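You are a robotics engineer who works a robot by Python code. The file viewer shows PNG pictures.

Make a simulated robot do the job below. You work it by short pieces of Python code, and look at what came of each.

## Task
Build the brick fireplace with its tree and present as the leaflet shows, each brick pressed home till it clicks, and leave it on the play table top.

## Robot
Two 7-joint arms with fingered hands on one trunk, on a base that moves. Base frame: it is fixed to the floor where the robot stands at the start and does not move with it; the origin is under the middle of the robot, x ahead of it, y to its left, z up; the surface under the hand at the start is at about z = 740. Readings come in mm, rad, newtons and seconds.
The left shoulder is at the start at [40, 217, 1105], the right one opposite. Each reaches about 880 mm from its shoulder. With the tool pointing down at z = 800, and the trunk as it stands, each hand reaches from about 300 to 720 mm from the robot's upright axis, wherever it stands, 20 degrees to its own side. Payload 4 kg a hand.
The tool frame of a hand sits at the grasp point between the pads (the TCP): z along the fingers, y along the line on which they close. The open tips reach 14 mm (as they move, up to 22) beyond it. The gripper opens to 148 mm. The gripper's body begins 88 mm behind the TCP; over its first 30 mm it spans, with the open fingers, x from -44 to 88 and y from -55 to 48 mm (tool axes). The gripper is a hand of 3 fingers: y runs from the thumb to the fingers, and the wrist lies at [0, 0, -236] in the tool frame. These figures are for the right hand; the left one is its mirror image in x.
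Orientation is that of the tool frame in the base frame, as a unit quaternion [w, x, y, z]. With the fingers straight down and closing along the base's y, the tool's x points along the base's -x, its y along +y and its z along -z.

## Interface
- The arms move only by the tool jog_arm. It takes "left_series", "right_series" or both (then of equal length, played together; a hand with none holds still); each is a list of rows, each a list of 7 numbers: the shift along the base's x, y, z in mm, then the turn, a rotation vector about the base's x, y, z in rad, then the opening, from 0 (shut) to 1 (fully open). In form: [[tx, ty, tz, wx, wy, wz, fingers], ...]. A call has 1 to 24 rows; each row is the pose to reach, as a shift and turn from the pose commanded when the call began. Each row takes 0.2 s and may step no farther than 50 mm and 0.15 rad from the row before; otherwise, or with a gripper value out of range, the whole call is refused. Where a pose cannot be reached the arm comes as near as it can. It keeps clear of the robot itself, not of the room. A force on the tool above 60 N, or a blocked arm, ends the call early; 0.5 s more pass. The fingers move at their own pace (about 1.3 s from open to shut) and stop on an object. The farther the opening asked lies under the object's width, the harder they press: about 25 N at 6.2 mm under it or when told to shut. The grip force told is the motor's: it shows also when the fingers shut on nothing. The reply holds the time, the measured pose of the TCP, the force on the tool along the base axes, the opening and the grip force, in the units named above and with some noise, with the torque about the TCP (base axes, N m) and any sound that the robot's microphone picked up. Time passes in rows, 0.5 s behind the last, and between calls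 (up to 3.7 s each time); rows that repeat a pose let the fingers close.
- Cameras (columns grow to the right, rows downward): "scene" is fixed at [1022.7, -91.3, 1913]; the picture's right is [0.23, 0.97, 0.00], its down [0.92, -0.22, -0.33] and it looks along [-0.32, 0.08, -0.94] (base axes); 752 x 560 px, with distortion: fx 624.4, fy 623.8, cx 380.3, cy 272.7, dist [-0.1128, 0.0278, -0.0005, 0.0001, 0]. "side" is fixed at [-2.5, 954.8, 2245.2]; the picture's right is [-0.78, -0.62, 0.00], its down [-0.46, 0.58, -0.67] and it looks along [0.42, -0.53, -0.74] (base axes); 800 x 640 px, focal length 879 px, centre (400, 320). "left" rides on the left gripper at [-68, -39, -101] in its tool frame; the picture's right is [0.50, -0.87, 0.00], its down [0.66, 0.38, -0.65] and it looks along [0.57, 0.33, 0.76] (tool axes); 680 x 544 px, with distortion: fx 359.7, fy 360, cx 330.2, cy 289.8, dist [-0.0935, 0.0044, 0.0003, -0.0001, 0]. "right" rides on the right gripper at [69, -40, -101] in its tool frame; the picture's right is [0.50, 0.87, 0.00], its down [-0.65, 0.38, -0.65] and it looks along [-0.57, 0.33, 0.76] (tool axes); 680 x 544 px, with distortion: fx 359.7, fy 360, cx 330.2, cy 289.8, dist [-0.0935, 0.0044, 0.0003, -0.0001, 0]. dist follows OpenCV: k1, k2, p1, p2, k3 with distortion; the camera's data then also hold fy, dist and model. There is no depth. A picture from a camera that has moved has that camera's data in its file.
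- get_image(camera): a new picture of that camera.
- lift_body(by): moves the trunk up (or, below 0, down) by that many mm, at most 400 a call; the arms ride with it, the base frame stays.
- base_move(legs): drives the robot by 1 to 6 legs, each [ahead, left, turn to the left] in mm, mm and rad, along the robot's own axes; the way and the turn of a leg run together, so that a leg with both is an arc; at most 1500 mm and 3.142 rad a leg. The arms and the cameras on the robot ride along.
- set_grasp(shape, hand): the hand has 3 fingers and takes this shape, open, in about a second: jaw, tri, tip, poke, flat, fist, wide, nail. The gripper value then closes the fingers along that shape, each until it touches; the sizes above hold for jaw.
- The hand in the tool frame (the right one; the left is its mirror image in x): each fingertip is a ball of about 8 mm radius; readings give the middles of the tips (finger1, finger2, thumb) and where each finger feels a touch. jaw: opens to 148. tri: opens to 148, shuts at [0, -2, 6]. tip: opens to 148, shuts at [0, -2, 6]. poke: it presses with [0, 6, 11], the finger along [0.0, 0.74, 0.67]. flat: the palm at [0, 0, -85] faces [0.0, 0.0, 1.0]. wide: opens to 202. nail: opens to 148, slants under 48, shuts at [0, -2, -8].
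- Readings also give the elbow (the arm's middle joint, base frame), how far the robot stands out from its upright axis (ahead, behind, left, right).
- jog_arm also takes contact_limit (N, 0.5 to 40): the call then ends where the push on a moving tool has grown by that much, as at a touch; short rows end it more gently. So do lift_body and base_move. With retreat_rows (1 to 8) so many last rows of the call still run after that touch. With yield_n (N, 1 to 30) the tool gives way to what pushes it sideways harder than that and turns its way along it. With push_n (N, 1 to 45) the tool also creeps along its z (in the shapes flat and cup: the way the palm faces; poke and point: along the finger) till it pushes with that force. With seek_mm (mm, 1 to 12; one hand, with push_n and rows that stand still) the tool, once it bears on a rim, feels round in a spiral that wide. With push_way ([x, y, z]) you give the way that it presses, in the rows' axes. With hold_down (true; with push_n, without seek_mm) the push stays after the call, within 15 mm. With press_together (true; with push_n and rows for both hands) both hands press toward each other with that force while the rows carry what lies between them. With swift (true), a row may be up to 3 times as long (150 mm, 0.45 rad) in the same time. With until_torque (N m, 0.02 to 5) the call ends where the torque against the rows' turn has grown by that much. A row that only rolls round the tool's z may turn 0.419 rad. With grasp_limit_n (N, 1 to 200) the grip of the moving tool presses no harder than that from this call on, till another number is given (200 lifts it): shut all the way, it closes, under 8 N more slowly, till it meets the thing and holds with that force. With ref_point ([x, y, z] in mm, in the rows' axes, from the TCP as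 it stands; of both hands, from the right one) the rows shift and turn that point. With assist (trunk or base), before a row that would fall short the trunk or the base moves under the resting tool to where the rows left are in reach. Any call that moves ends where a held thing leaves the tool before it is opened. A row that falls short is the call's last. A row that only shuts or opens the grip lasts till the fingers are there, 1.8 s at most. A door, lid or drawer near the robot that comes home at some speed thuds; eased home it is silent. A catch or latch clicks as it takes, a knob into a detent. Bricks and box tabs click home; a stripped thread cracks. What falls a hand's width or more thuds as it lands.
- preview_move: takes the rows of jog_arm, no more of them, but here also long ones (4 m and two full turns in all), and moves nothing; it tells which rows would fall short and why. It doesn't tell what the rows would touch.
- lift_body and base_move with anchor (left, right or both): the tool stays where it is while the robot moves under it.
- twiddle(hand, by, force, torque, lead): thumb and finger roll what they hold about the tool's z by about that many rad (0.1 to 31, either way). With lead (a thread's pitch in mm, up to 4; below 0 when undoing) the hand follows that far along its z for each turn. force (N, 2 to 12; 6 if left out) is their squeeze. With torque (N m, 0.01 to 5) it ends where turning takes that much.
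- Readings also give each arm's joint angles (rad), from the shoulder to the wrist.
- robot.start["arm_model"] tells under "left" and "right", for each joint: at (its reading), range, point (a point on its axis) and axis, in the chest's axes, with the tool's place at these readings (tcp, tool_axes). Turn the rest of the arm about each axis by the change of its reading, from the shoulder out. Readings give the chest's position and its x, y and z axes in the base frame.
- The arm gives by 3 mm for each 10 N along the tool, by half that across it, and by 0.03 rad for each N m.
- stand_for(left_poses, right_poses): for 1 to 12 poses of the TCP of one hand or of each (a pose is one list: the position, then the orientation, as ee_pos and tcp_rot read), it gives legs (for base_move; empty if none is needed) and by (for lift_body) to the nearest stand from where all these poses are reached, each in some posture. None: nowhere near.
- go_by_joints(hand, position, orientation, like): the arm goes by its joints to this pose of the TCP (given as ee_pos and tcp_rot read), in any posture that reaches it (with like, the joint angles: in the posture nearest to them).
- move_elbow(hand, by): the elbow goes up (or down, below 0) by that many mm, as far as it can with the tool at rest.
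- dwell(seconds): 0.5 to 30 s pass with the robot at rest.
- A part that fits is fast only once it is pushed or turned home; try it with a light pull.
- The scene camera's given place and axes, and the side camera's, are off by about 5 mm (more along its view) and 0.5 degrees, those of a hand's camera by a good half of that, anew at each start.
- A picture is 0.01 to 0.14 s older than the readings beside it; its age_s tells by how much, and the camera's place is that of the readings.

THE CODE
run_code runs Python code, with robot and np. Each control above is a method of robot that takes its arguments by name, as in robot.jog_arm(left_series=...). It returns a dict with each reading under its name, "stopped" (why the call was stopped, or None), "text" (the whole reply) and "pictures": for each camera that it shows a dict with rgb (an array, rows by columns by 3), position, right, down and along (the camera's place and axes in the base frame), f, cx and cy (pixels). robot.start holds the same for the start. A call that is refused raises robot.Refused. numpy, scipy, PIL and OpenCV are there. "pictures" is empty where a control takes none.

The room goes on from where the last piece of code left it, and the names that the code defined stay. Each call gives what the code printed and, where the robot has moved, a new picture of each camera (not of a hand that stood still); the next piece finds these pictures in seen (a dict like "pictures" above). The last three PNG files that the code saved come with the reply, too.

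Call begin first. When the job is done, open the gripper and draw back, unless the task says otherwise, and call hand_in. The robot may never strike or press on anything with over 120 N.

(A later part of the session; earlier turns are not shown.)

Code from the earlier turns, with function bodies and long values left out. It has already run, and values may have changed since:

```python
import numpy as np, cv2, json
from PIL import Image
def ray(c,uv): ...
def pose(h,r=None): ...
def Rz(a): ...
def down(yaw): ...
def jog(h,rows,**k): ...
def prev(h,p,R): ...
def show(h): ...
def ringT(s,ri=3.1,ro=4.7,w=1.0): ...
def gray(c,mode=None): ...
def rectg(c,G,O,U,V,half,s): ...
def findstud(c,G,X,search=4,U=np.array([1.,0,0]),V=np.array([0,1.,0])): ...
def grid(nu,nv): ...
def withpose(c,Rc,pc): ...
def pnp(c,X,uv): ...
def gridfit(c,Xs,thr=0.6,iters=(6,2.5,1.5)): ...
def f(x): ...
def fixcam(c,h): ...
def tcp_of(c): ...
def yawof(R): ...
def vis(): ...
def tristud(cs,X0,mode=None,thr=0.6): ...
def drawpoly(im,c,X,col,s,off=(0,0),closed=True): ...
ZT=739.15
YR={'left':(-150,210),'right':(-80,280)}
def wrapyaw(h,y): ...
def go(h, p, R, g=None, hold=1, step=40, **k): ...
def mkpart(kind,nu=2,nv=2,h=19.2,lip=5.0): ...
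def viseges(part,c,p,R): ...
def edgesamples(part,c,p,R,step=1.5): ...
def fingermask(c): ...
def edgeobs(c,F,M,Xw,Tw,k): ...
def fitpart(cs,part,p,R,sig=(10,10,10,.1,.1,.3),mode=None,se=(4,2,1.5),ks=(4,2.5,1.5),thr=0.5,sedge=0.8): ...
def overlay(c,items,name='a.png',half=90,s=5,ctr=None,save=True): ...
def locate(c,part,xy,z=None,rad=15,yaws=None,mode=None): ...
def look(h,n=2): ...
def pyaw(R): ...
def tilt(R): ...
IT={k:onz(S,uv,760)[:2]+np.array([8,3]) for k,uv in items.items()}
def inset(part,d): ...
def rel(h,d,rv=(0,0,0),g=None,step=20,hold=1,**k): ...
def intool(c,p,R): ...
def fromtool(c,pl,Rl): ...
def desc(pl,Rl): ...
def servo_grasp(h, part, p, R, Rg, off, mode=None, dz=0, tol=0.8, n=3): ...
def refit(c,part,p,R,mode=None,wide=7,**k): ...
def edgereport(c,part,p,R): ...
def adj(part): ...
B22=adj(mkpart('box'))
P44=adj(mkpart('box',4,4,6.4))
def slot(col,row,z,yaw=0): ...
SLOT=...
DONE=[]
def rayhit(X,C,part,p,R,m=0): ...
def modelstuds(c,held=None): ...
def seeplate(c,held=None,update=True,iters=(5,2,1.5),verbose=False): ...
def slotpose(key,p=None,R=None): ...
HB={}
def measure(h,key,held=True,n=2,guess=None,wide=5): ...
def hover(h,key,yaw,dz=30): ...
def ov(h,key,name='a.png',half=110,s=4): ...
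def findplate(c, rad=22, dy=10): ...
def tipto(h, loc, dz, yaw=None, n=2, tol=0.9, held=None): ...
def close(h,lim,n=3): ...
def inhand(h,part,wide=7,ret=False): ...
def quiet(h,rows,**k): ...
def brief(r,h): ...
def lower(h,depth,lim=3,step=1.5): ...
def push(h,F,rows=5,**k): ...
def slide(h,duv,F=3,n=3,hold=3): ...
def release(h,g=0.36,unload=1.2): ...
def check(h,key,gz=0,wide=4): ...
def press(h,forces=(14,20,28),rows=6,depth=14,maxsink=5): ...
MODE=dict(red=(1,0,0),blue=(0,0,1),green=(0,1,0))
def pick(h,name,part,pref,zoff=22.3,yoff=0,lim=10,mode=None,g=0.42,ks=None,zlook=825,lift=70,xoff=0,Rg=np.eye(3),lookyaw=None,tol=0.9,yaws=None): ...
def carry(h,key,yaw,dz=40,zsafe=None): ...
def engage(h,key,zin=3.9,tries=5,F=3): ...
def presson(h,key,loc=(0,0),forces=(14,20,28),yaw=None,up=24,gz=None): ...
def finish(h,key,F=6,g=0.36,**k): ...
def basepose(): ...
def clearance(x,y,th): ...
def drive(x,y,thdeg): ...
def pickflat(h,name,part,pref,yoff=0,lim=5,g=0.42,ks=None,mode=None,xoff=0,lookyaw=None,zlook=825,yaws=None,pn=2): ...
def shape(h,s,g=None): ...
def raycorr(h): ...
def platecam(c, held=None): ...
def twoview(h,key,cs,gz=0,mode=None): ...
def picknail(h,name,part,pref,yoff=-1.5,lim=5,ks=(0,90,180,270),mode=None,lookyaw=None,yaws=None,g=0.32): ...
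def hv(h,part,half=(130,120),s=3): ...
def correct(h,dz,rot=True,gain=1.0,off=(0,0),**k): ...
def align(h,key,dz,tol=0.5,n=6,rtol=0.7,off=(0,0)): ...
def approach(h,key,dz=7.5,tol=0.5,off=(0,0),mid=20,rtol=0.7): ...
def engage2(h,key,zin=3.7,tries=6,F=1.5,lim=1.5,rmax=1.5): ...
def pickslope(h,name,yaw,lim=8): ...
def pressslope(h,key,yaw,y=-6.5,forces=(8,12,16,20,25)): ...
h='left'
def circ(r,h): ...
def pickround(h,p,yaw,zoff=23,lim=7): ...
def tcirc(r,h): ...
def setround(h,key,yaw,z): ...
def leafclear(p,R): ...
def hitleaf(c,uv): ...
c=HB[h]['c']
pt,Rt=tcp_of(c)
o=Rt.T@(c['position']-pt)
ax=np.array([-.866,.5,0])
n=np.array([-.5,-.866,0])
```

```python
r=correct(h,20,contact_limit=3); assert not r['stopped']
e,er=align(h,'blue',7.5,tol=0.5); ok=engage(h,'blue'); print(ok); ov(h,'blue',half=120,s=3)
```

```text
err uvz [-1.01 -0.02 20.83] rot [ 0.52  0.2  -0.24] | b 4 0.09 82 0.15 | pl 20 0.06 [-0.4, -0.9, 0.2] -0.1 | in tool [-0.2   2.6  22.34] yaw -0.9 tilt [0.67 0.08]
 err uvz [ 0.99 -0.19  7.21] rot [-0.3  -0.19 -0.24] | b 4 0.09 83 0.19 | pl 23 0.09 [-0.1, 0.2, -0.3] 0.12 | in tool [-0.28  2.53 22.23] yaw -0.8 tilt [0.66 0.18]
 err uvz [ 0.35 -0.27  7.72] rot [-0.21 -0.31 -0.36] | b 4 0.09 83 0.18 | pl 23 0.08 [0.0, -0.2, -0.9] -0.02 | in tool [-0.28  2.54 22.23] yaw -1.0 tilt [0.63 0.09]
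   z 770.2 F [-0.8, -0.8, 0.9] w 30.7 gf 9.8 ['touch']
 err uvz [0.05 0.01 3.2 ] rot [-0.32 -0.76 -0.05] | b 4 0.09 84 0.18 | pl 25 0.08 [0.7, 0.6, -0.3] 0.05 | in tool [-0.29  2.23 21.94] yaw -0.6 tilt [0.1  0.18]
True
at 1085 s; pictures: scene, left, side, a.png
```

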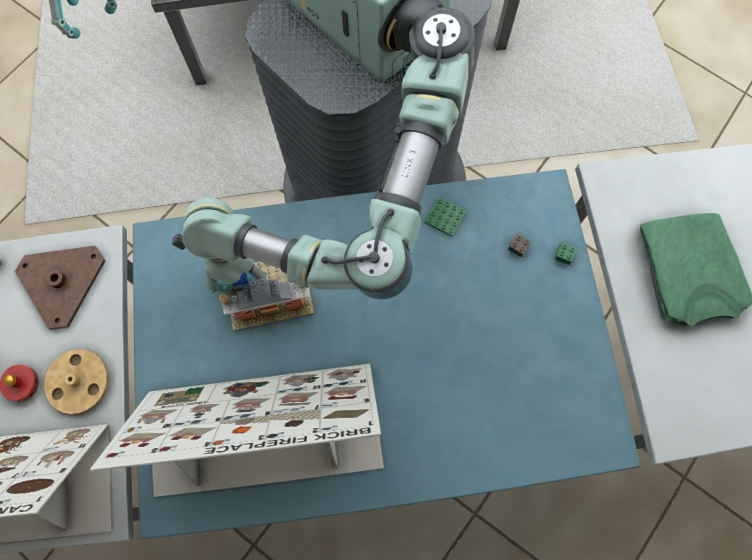

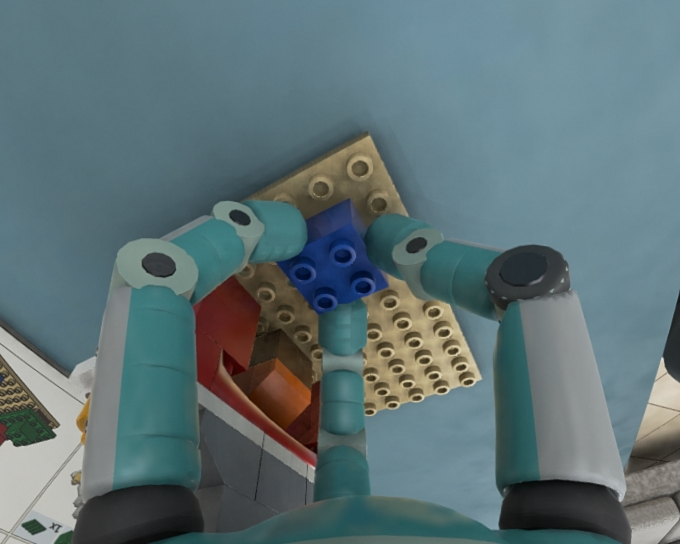

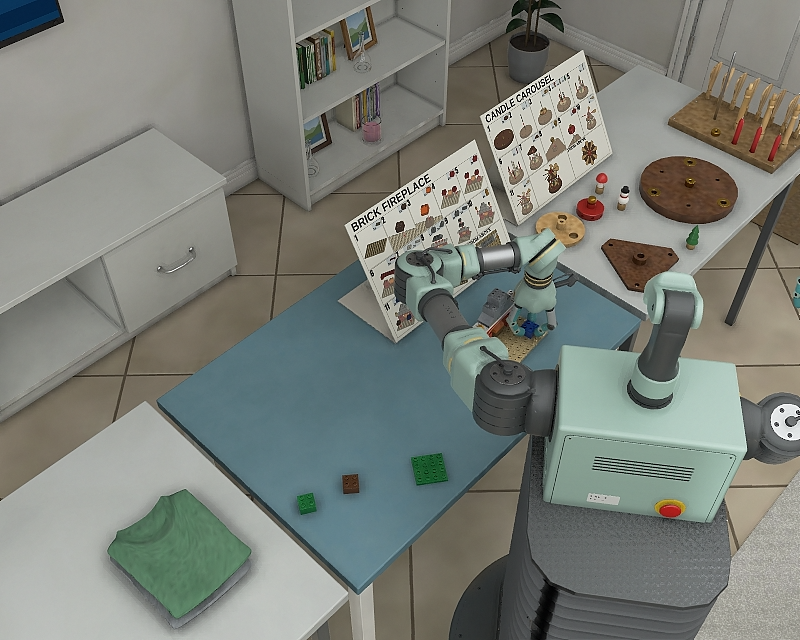

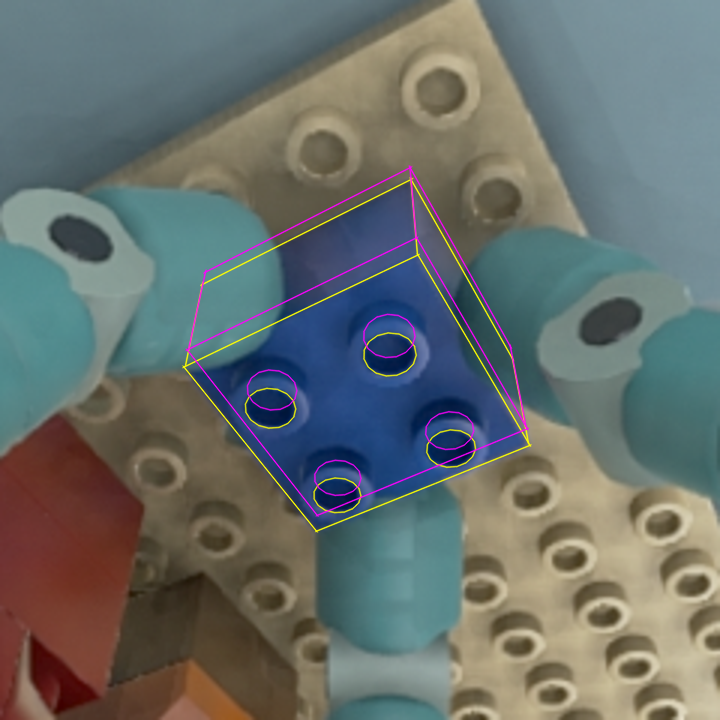

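```python
def finish2(h,key,F=6,g=0.34,back=(-15,0,0),**k):
    push(h,F); release(h,g,unload=F*.3); rel(h,(0,0,14+SLOT[key][0]['h']),step=12); e,er=check(h,key,3)
    assert np.hypot(*e[:2])<1.6 and e[2]<5.5
    ok=presson(h,key,**k); rel(h,back,hold=0); jog(h,[[0,0,0,0,0,0,0.42]]*2); e,er=check(h,key); print('CLICK' if ok else 'no click',key,raycorr(h))
    if ok: DONE.append(key)
    ov(h,key); return ok
finish2(h,'blue',forces=(16,22,28,34))
```

```text
z 769.8 F [-0.55, 0.04, 4.71] w 30.8 gf 10.3 []
   z 769.9 F [-0.2, -0.01, 0.84] w 49.7 gf 0.0 []
 err uvz [ 0.34 -0.04  3.44] rot [-0.12 -0.93 -0.08] | b 4 0.07 140 0.17 | pl 30 0.09 [1.7, 0.7, 0.0] 0.15 
   z 788.1 F [0.4, 0.2, -0.2] w 0.0 gf 25.1 ['touch']
   z 783.3 F [0.59, 1.43, 11.86] w 0.0 gf 25.3 ['heard: click']
 err uvz [ 0.21 -0.05  0.17] rot [ 0.17 -0.05 -0.08] | b 4 0.07 127 0.16 | pl 30 0.07 [0.5, 1.0, -0.1] 0.01 
CLICK blue [ 0.05  0.06 -0.18]
at 1100 s; pictures: scene, left, side, a.png
```

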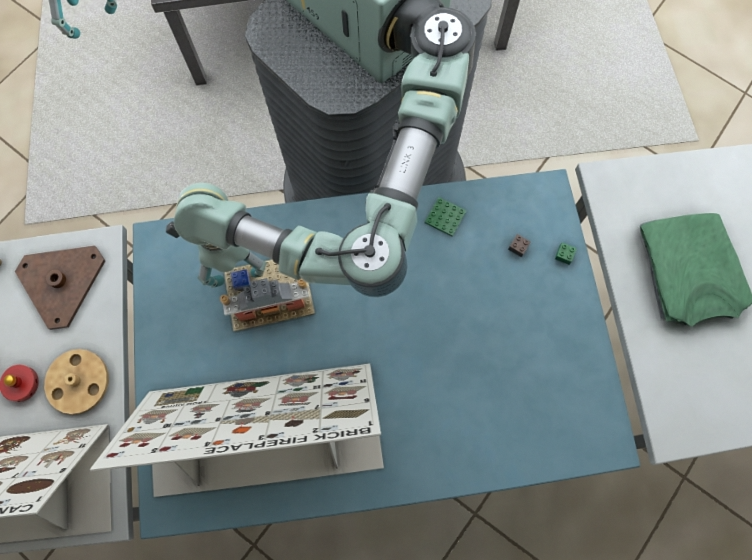

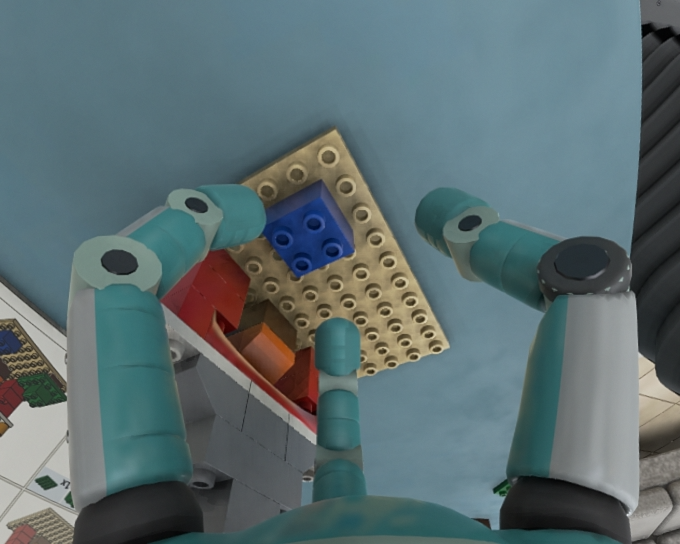

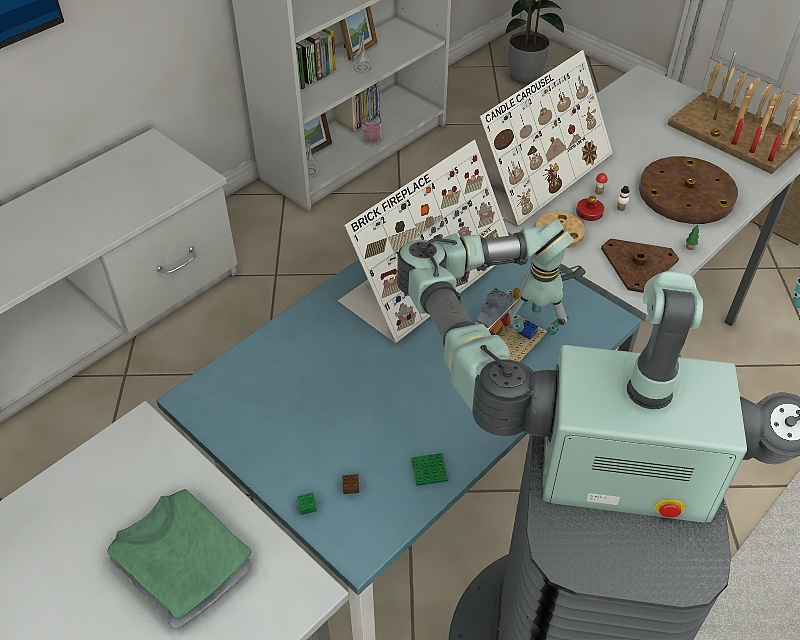

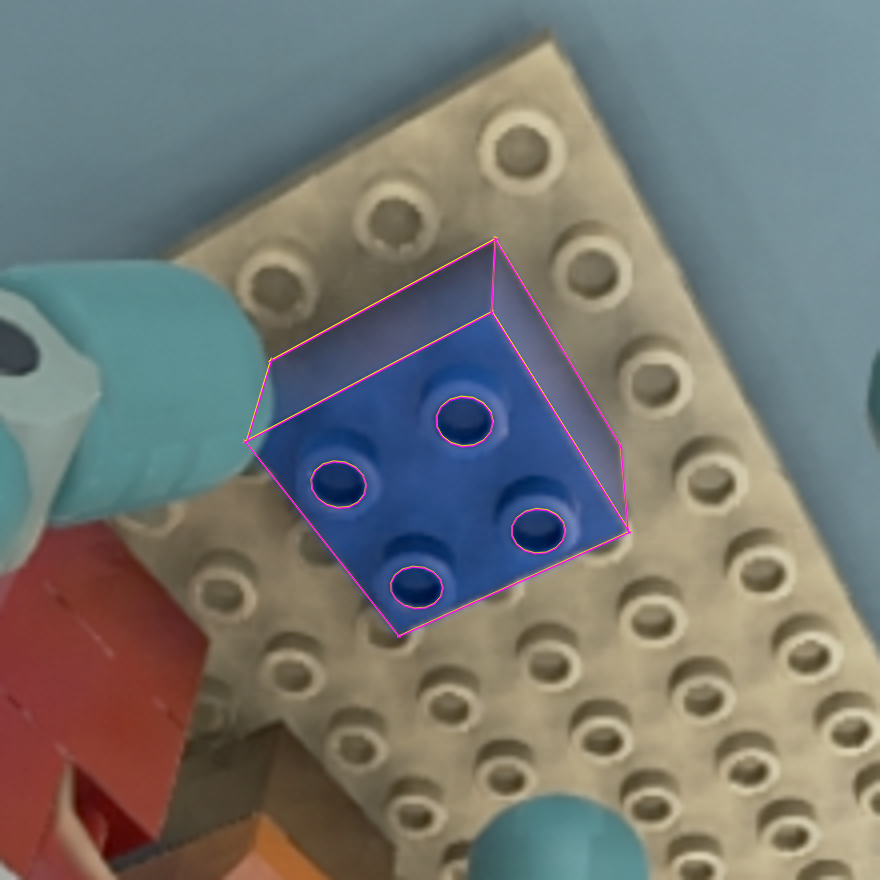

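```python
rel(h,(-20,0,20),hold=0); p_,R_=pose(h); rel(h,(0,0,960-p_[2]),step=30,hold=0)
print(prev(h,[640,-40,970],down(-40))[:120]); go(h,[640,-40,970],down(-40),g=0.5)
drive(150,100,-60); drive(150,100,0); drive(120,-120,0); YR['left']=(-150,210)
show(h); show('right')
for nm,yw in (('brA',0),('brA',90),('green',0),('gplate',0),('gplate',90),('gplate',-60)):
    print(nm,yw,prev(h,[*IT[nm],800],down(yw)).split('\n')[0][:200])
```

```text
every row is in reach
left fingertips at the last pose, as now bent (base frame): [[678.0, -48.0, 964.0], [627.0, -5.0, 
base None [151.7, 101.0, -1.049] clear 75
base None [151.4, 104.0, -0.021] clear 65
base None [120.7, -118.8, 0.002] clear 73
left pos [467.9 203.3 969.4] yaw 20.28 z [0.004, 0.001, -1.0] F [-0.1, -0.4, -0.7] T [-0.01, -0.02, 0.02] w 73.5 gf 0.0 J [1.803, 1.239, -1.393, 2.313, -2.073, 2.26, -0.916]
right pos [ 535.5 -481.6  992.8] yaw 0.00 z [0.002, 0.002, -1.0] F [0.1, 0.1, -0.3] T [0.01, 0.01, 0.01] w 73.7 gf 0.1 J [2.011, 1.187, -1.655, 2.0, -2.089, 2.227, 1.613]
brA 0 every row is in reach
brA 90 every row is in reach
green 0 every row is in reach
gplate 0 every row is in reach
gplate 90 every row is in reach
gplate -60 every row is in reach
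at 1112 s; pictures: scene, right, left, side
```

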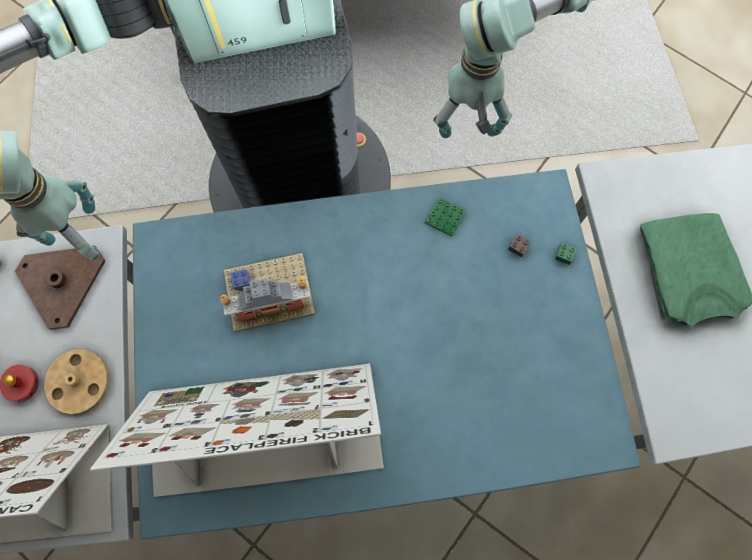

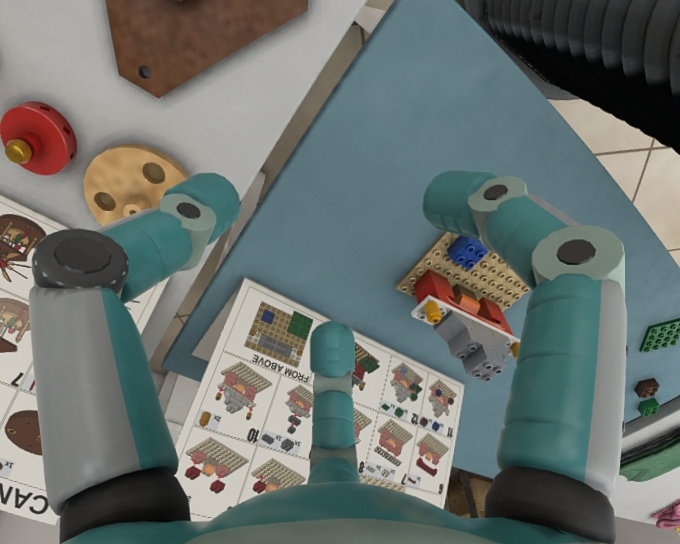

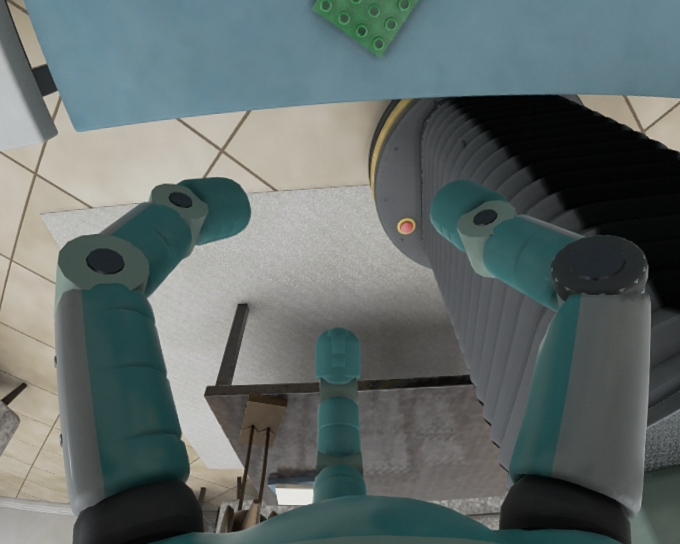

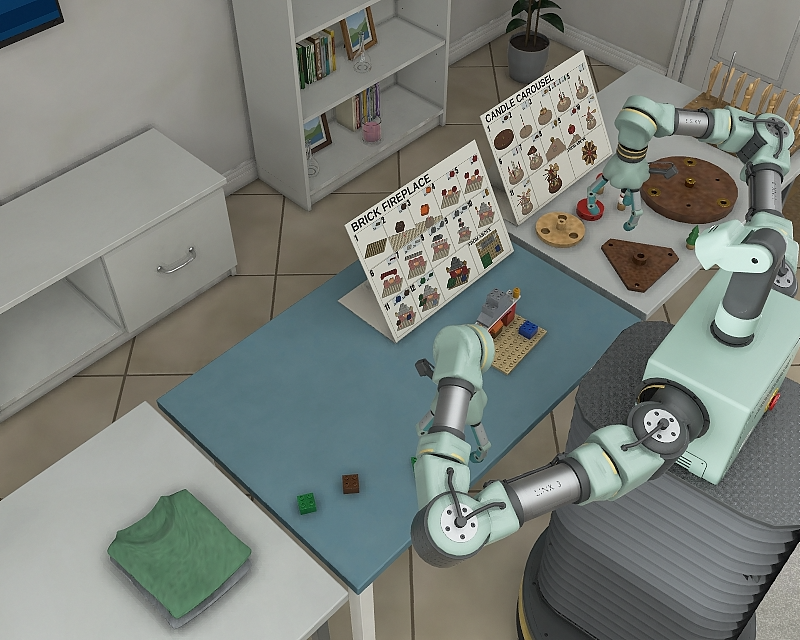

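```python
IT['brA']=[645.5,290.5]
pick(h,'brA',B22,0,zoff=23.3,yoff=-1.5,mode=MODE['red'],zlook=825,lift=70); hv(h,B22)
pt,Rt=hover(h,'trunk',-90,30); print(pt,prev(h,pt,Rt)[:250])
```

```text
found [646.54 290.93 738.8 ] 44.0 {'ns': 4, 'srms': 0.08, 'ne': 114, 'emed': 0.25, 'q': 0.66, 'sc': 0.4}
  servo [  0.86  -2.67 -22.33] [0.   0.02 0.06] {'ns': 4, 'srms': 0.09, 'ne': 140, 'emed': 0.18, 'q': 0.62}
  servo [ 0.31 -0.14 -3.76] [-0.05  0.    0.18] {'ns': 4, 'srms': 0.06, 'ne': 139, 'emed': 0.17, 'q': 0.65}
  servo [0.03 0.16 0.07] [ 0.08 -0.07  0.17] {'ns': 4, 'srms': 0.08, 'ne': 135, 'emed': 0.13, 'q': 0.67}
  before in tool [-0.16  1.59 23.25] yaw 0.2 tilt [-0.36  0.52]
   closed w 28.9 gf 9.9 F [0.07, 0.02, 0.13] tips [[-21.2, 11.6, 5.0], [21.9, 12.2, 6.5], [-0.9, -18.5, 4.7]] touch [[-16.0, 11.5, 6.1], [15.7, 12.1, 6.0], [-0.8, -13.2, 4.5]]
   in tool [ 0.13  2.48 23.13] yaw -0.3 tilt [-0.78  1.9 ] {'ns': 4, 'srms': 0.06, 'ne': 70, 'emed': 0.16, 'q': 0.69}
   in tool [ 0.25  2.37 23.  ] yaw -0.2 tilt [-0.38  2.28] {'ns': 4, 'srms': 0.06, 'ne': 76, 'emed': 0.15, 'q': 0.64}
[ 573.34 -167.29  798.44] every row is in reach
left fingertips at the last pose, as now bent (base frame): [[586.0, -188.0, 794.0], [587.0, -146.0, 794.0], [557.0, -167.0, 793.0]]
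at 1123 s; pictures: scene, left, side, a.png
```

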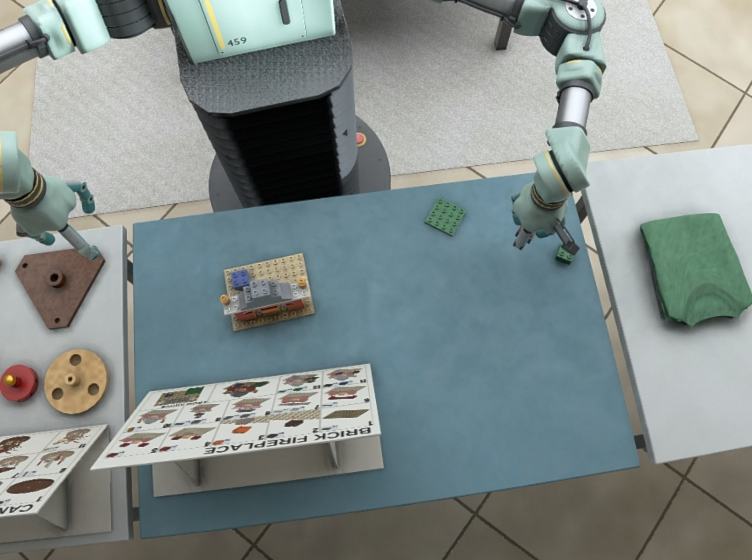

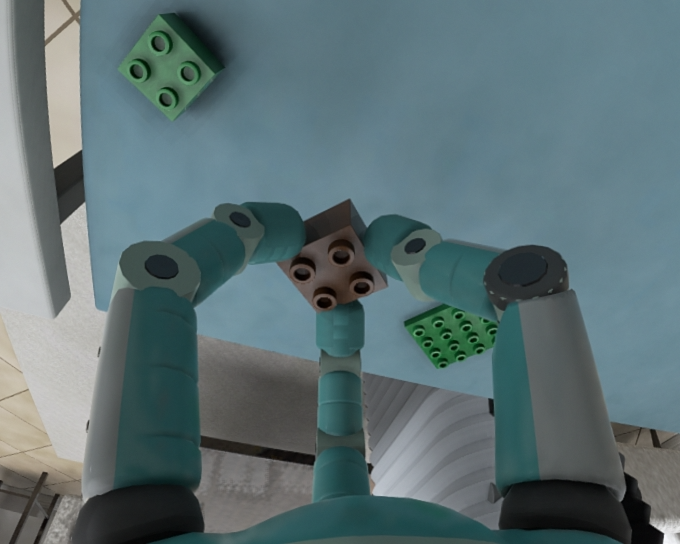

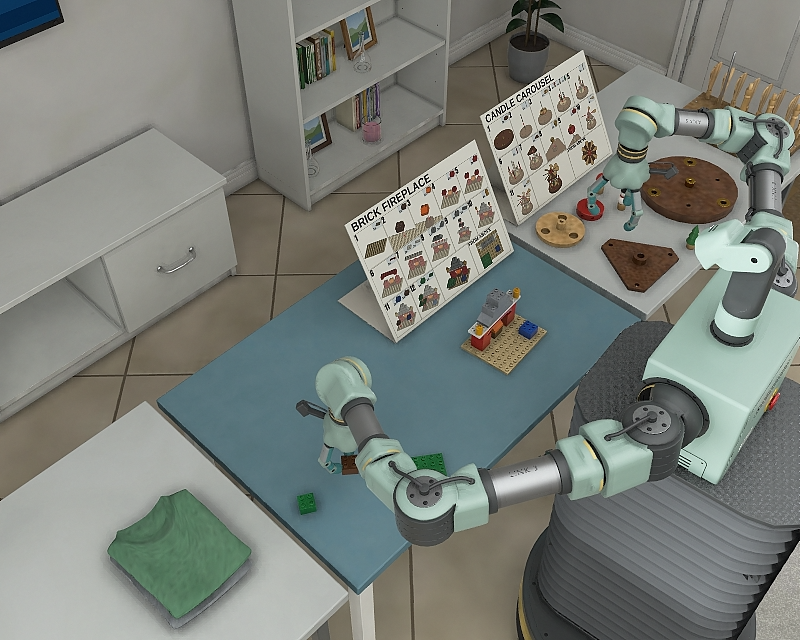

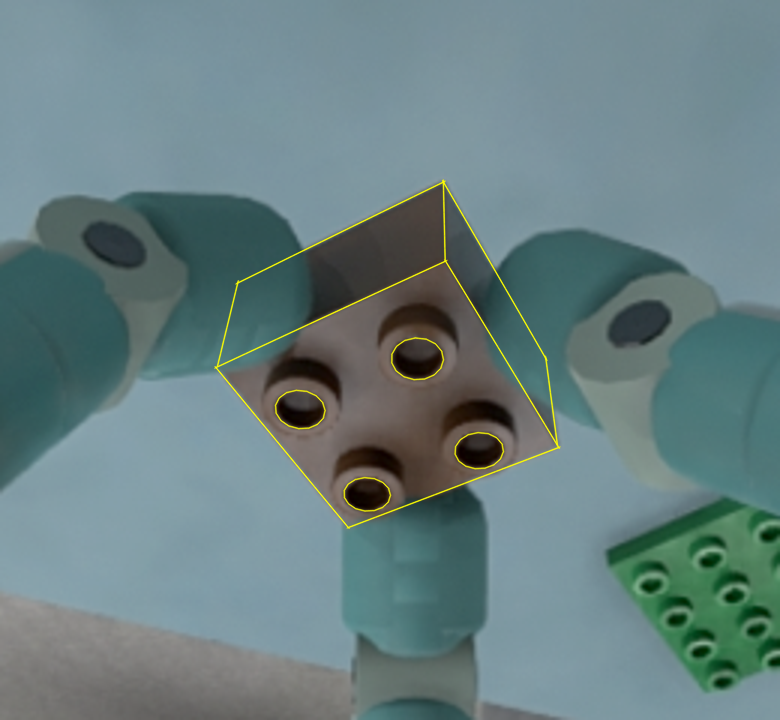

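```python
go(h,[570,40,850],down(-80),hold=0); pt,Rt=hover(h,'trunk',-90,30); go(h,pt+[-20,0,20],Rt)
e,er=measure(h,'trunk'); correct(h,20); e,er=align(h,'trunk',7.5,tol=0.5); ov(h,'trunk',half=140,s=3)
```

```text
err uvz [  0.32 -16.79  49.25] rot [ 1.95 -0.42  0.97] | b 4 0.07 79 0.16 | pl 32 0.15 [0.3, 0.6, -1.0] -0.03 | in tool [ 0.42  2.37 23.19] yaw 0.6 tilt [-0.35  0.45]
 err uvz [ 0.47 -1.72 19.88] rot [ 0.68  0.79 -1.26] | b 4 0.07 85 0.16 | pl 28 0.17 [-0.6, -0.3, -0.0] -0.04 | in tool [ 0.14  2.36 22.95] yaw -0.9 tilt [ 0.36 -0.47]
 err uvz [-0.55 -0.17  7.55] rot [-0.2  -0.03 -0.22] | b 4 0.08 86 0.2 | pl 27 0.17 [-0.3, -0.3, -0.8] -0.02 | in tool [ 0.18  2.32 22.96] yaw -0.9 tilt [ 0.42 -0.39]
 err uvz [ 0.01 -0.44  7.18] rot [-0.16 -0.05 -0.25] | b 4 0.07 85 0.2 | pl 28 0.18 [-0.0, -0.1, -0.8] 0.0 | in tool [ 0.14  2.31 22.93] yaw -0.9 tilt [ 0.37 -0.39]
at 1131 s; pictures: scene, left, side, a.png
```

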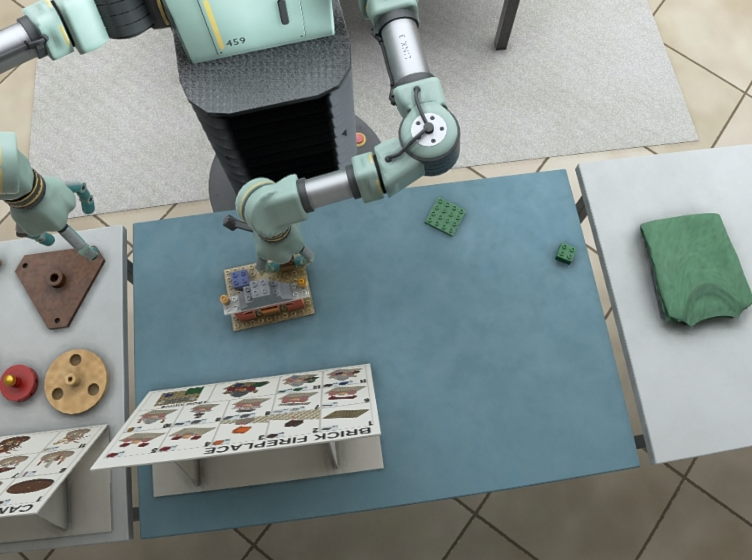

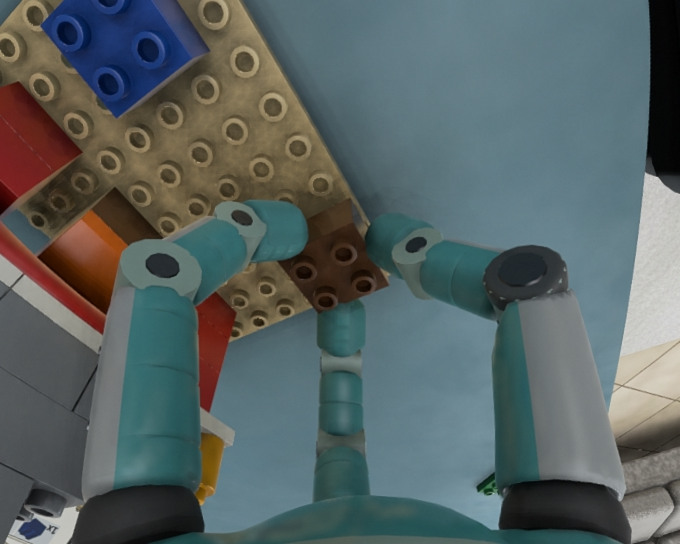

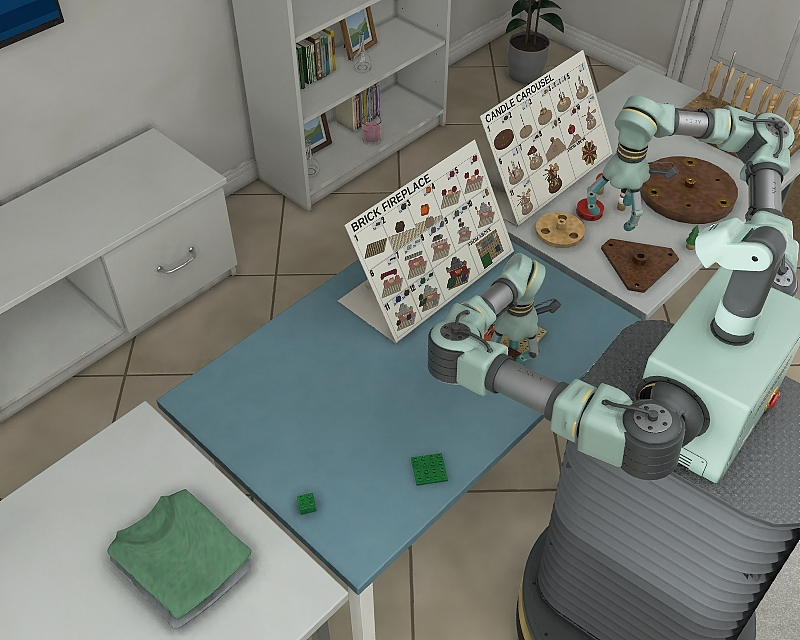

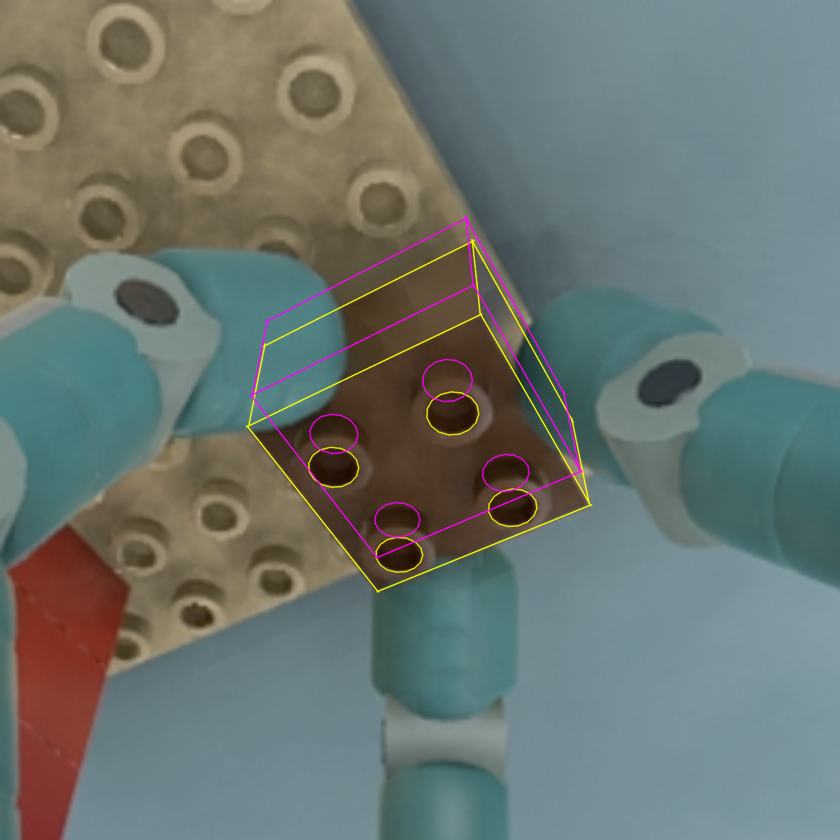

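```python
ok=engage(h,'trunk'); print(ok)
if ok: finish2(h,'trunk',forces=(16,22,28,34),back=(-5,0,0))
else: ov(h,'trunk')
```

```text
z 771.1 F [0.1, -0.8, 0.2] w 29.5 gf 10.1 ['touch']
 err uvz [ 0.17 -0.08  3.21] rot [-0.65 -0.2   0.17] | b 4 0.07 87 0.23 | pl 25 0.18 [0.6, 1.1, 0.0] 0.07 | in tool [ 0.35  2.5  22.72] yaw -0.5 tilt [0.23 0.11]
True
   z 770.0 F [-0.03, 0.87, 5.54] w 29.6 gf 9.6 []
   z 769.8 F [-0.05, 0.31, 0.86] w 49.7 gf 0.0 []
 err uvz [0.17 0.12 2.64] rot [-0.53 -0.15  0.03] | b 4 0.16 140 0.18 | pl 30 0.12 [-0.6, -0.5, -0.5] -0.06 
   z 787.3 F [0.7, -0.4, -0.4] w 0.0 gf 25.1 ['touch']
   z 784.9 F [-1.3, 1.85, 11.27] w 0.0 gf 24.8 ['heard: click']
 err uvz [ 0.11  0.16 -0.49] rot [-0.04 -0.64 -0.2 ] | b 4 0.13 137 0.17 | pl 28 0.15 [-1.2, 0.9, -0.3] -0.05 
CLICK trunk [ 0.1   0.17 -0.52]
at 1146 s; pictures: scene, left, side, a.png
```

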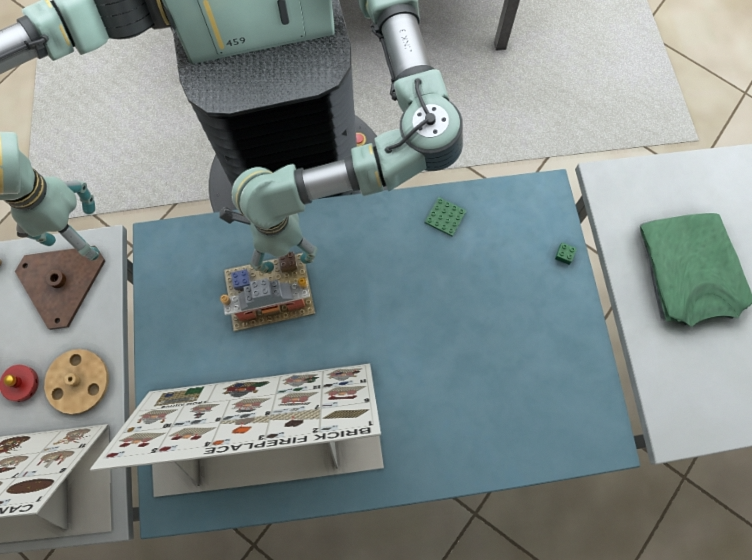

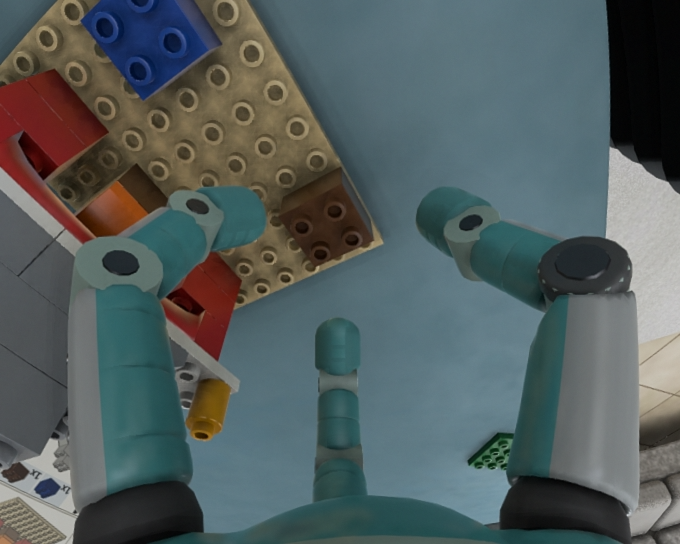

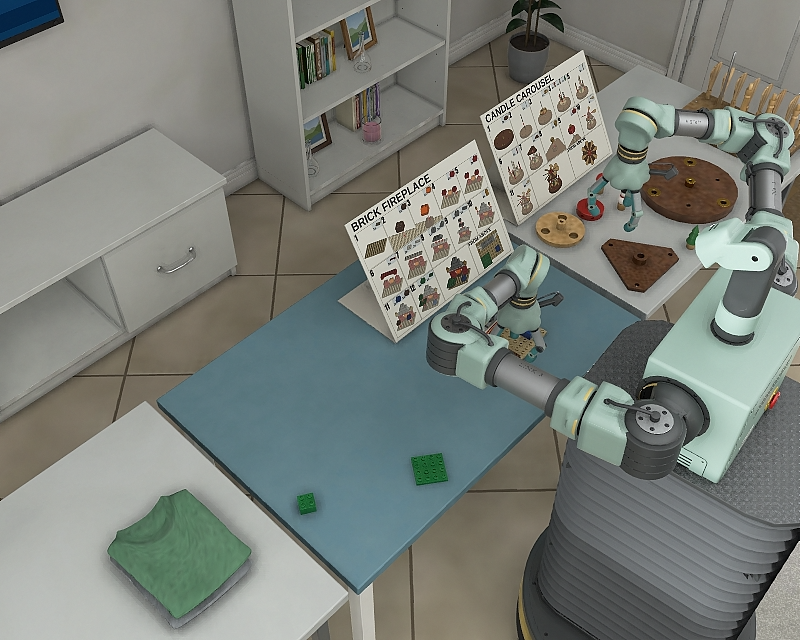

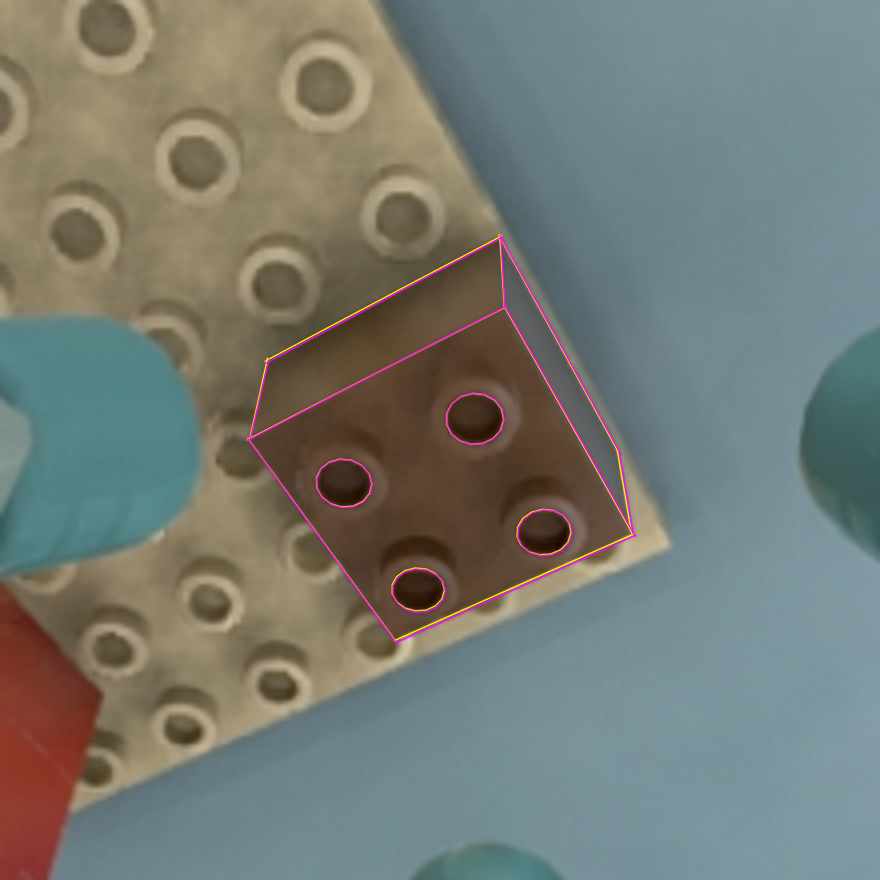

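```python
rel(h,(-10,0,30),hold=0); go(h,[555,20,850],down(-50),g=0.5,hold=0); IT['gplate']=[555.5,162.]
go(h,[*IT['gplate'],815],down(0)); c=look(h); pg,Rg_,info=locate(c,P44,IT['gplate'],mode=MODE['green']); print(pg,pyaw(Rg_),info)
overlay(c,[(P44,pg,Rg_)],half=130,s=3); Image.fromarray((fingermask(c)*255).astype(np.uint8)).save('b.png')
```

```text
[548.99 164.28 739.62] 48.30970474988675 {'ns': 16, 'srms': 0.06, 'ne': 195, 'emed': 0.25, 'q': 0.69, 'sc': 0.44}
at 1152 s; pictures: scene, left, side, a.png, b.png
```

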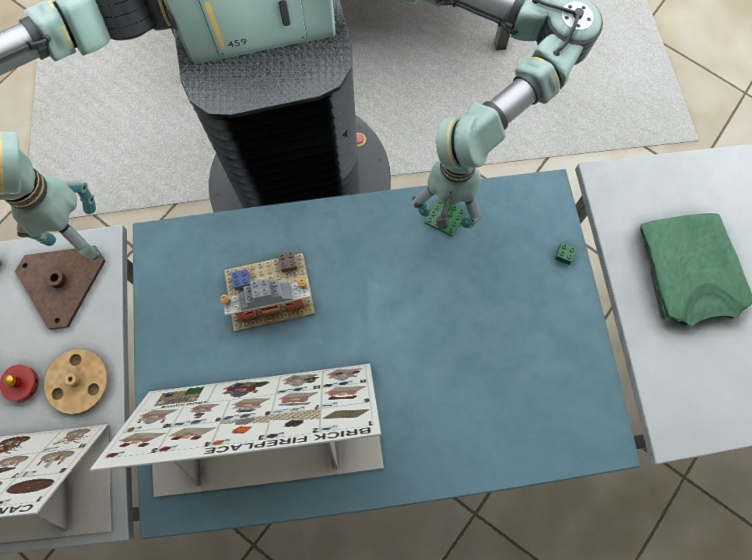

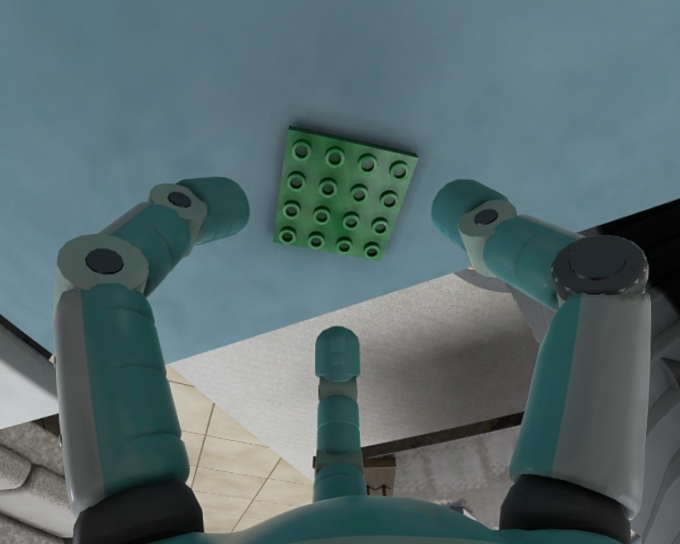

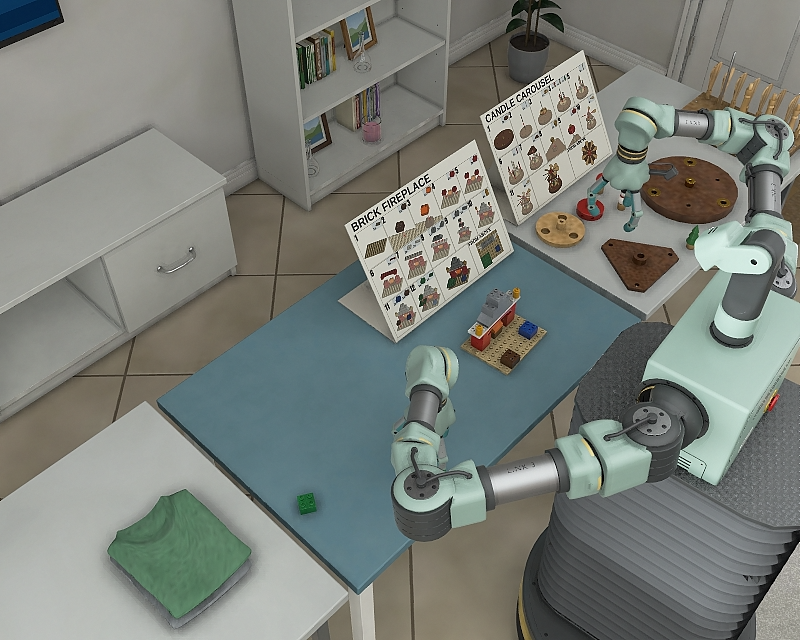

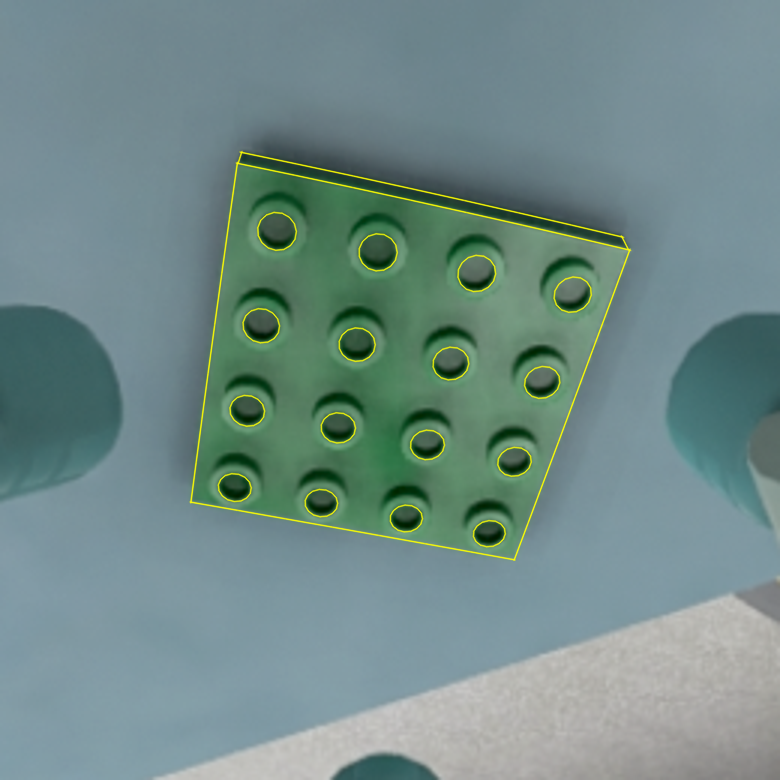

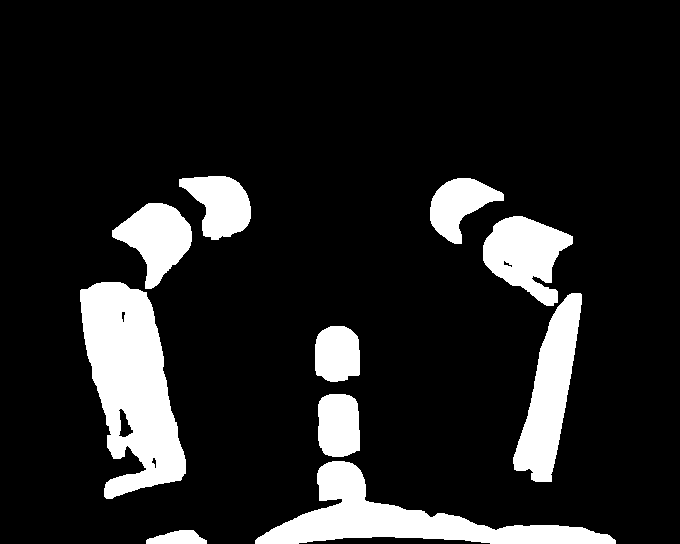

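```python
GP=dict(p=np.r_[pg[:2],ZT],R=Rz(pyaw(Rg_))); IT['green']=[683.5,377.4]
rel(h,(0,0,20),hold=0)
pick(h,'green',B22,-30,zoff=23.3,yoff=-1.5,mode=MODE['green'],zlook=830,lift=70); hv(h,B22)
```

```text
found [684.12 377.51 739.5 ] 53.6 {'ns': 4, 'srms': 0.07, 'ne': 94, 'emed': 0.24, 'q': 0.66, 'sc': 0.42}
  servo [  0.62  -2.35 -23.13] [ 0.34 -0.04  0.03] {'ns': 4, 'srms': 0.08, 'ne': 71, 'emed': 0.24, 'q': 0.66}
  servo [ 0.69  0.71 -4.33] [-0.07  0.15  0.1 ] {'ns': 4, 'srms': 0.08, 'ne': 57, 'emed': 0.11, 'q': 0.7}
  servo [0.16 0.18 0.71] [-0.07  0.09  0.06] {'ns': 4, 'srms': 0.06, 'ne': 63, 'emed': 0.13, 'q': 0.72}
  before in tool [-0.01  1.71 22.6 ] yaw 0.1 tilt [-0.14  0.12]
   closed w 30.6 gf 10.1 F [0.03, -0.07, -0.06] tips [[-22.1, 10.9, 6.1], [20.5, 11.3, 6.8], [0.3, -21.2, 5.3]] touch [[-15.8, 10.5, 5.9], [14.6, 11.4, 6.1], [-0.1, -15.0, 5.3]]
   in tool [-0.62  0.25 21.95] yaw -0.1 tilt [-0.21  0.89] {'ns': 4, 'srms': 0.07, 'ne': 49, 'emed': 0.17, 'q': 0.71}
   in tool [-0.39  0.6  22.33] yaw -0.3 tilt [0.28 1.6 ] {'ns': 4, 'srms': 0.11, 'ne': 52, 'emed': 0.23, 'q': 0.67}
at 1161 s; pictures: scene, left, side, a.png
```

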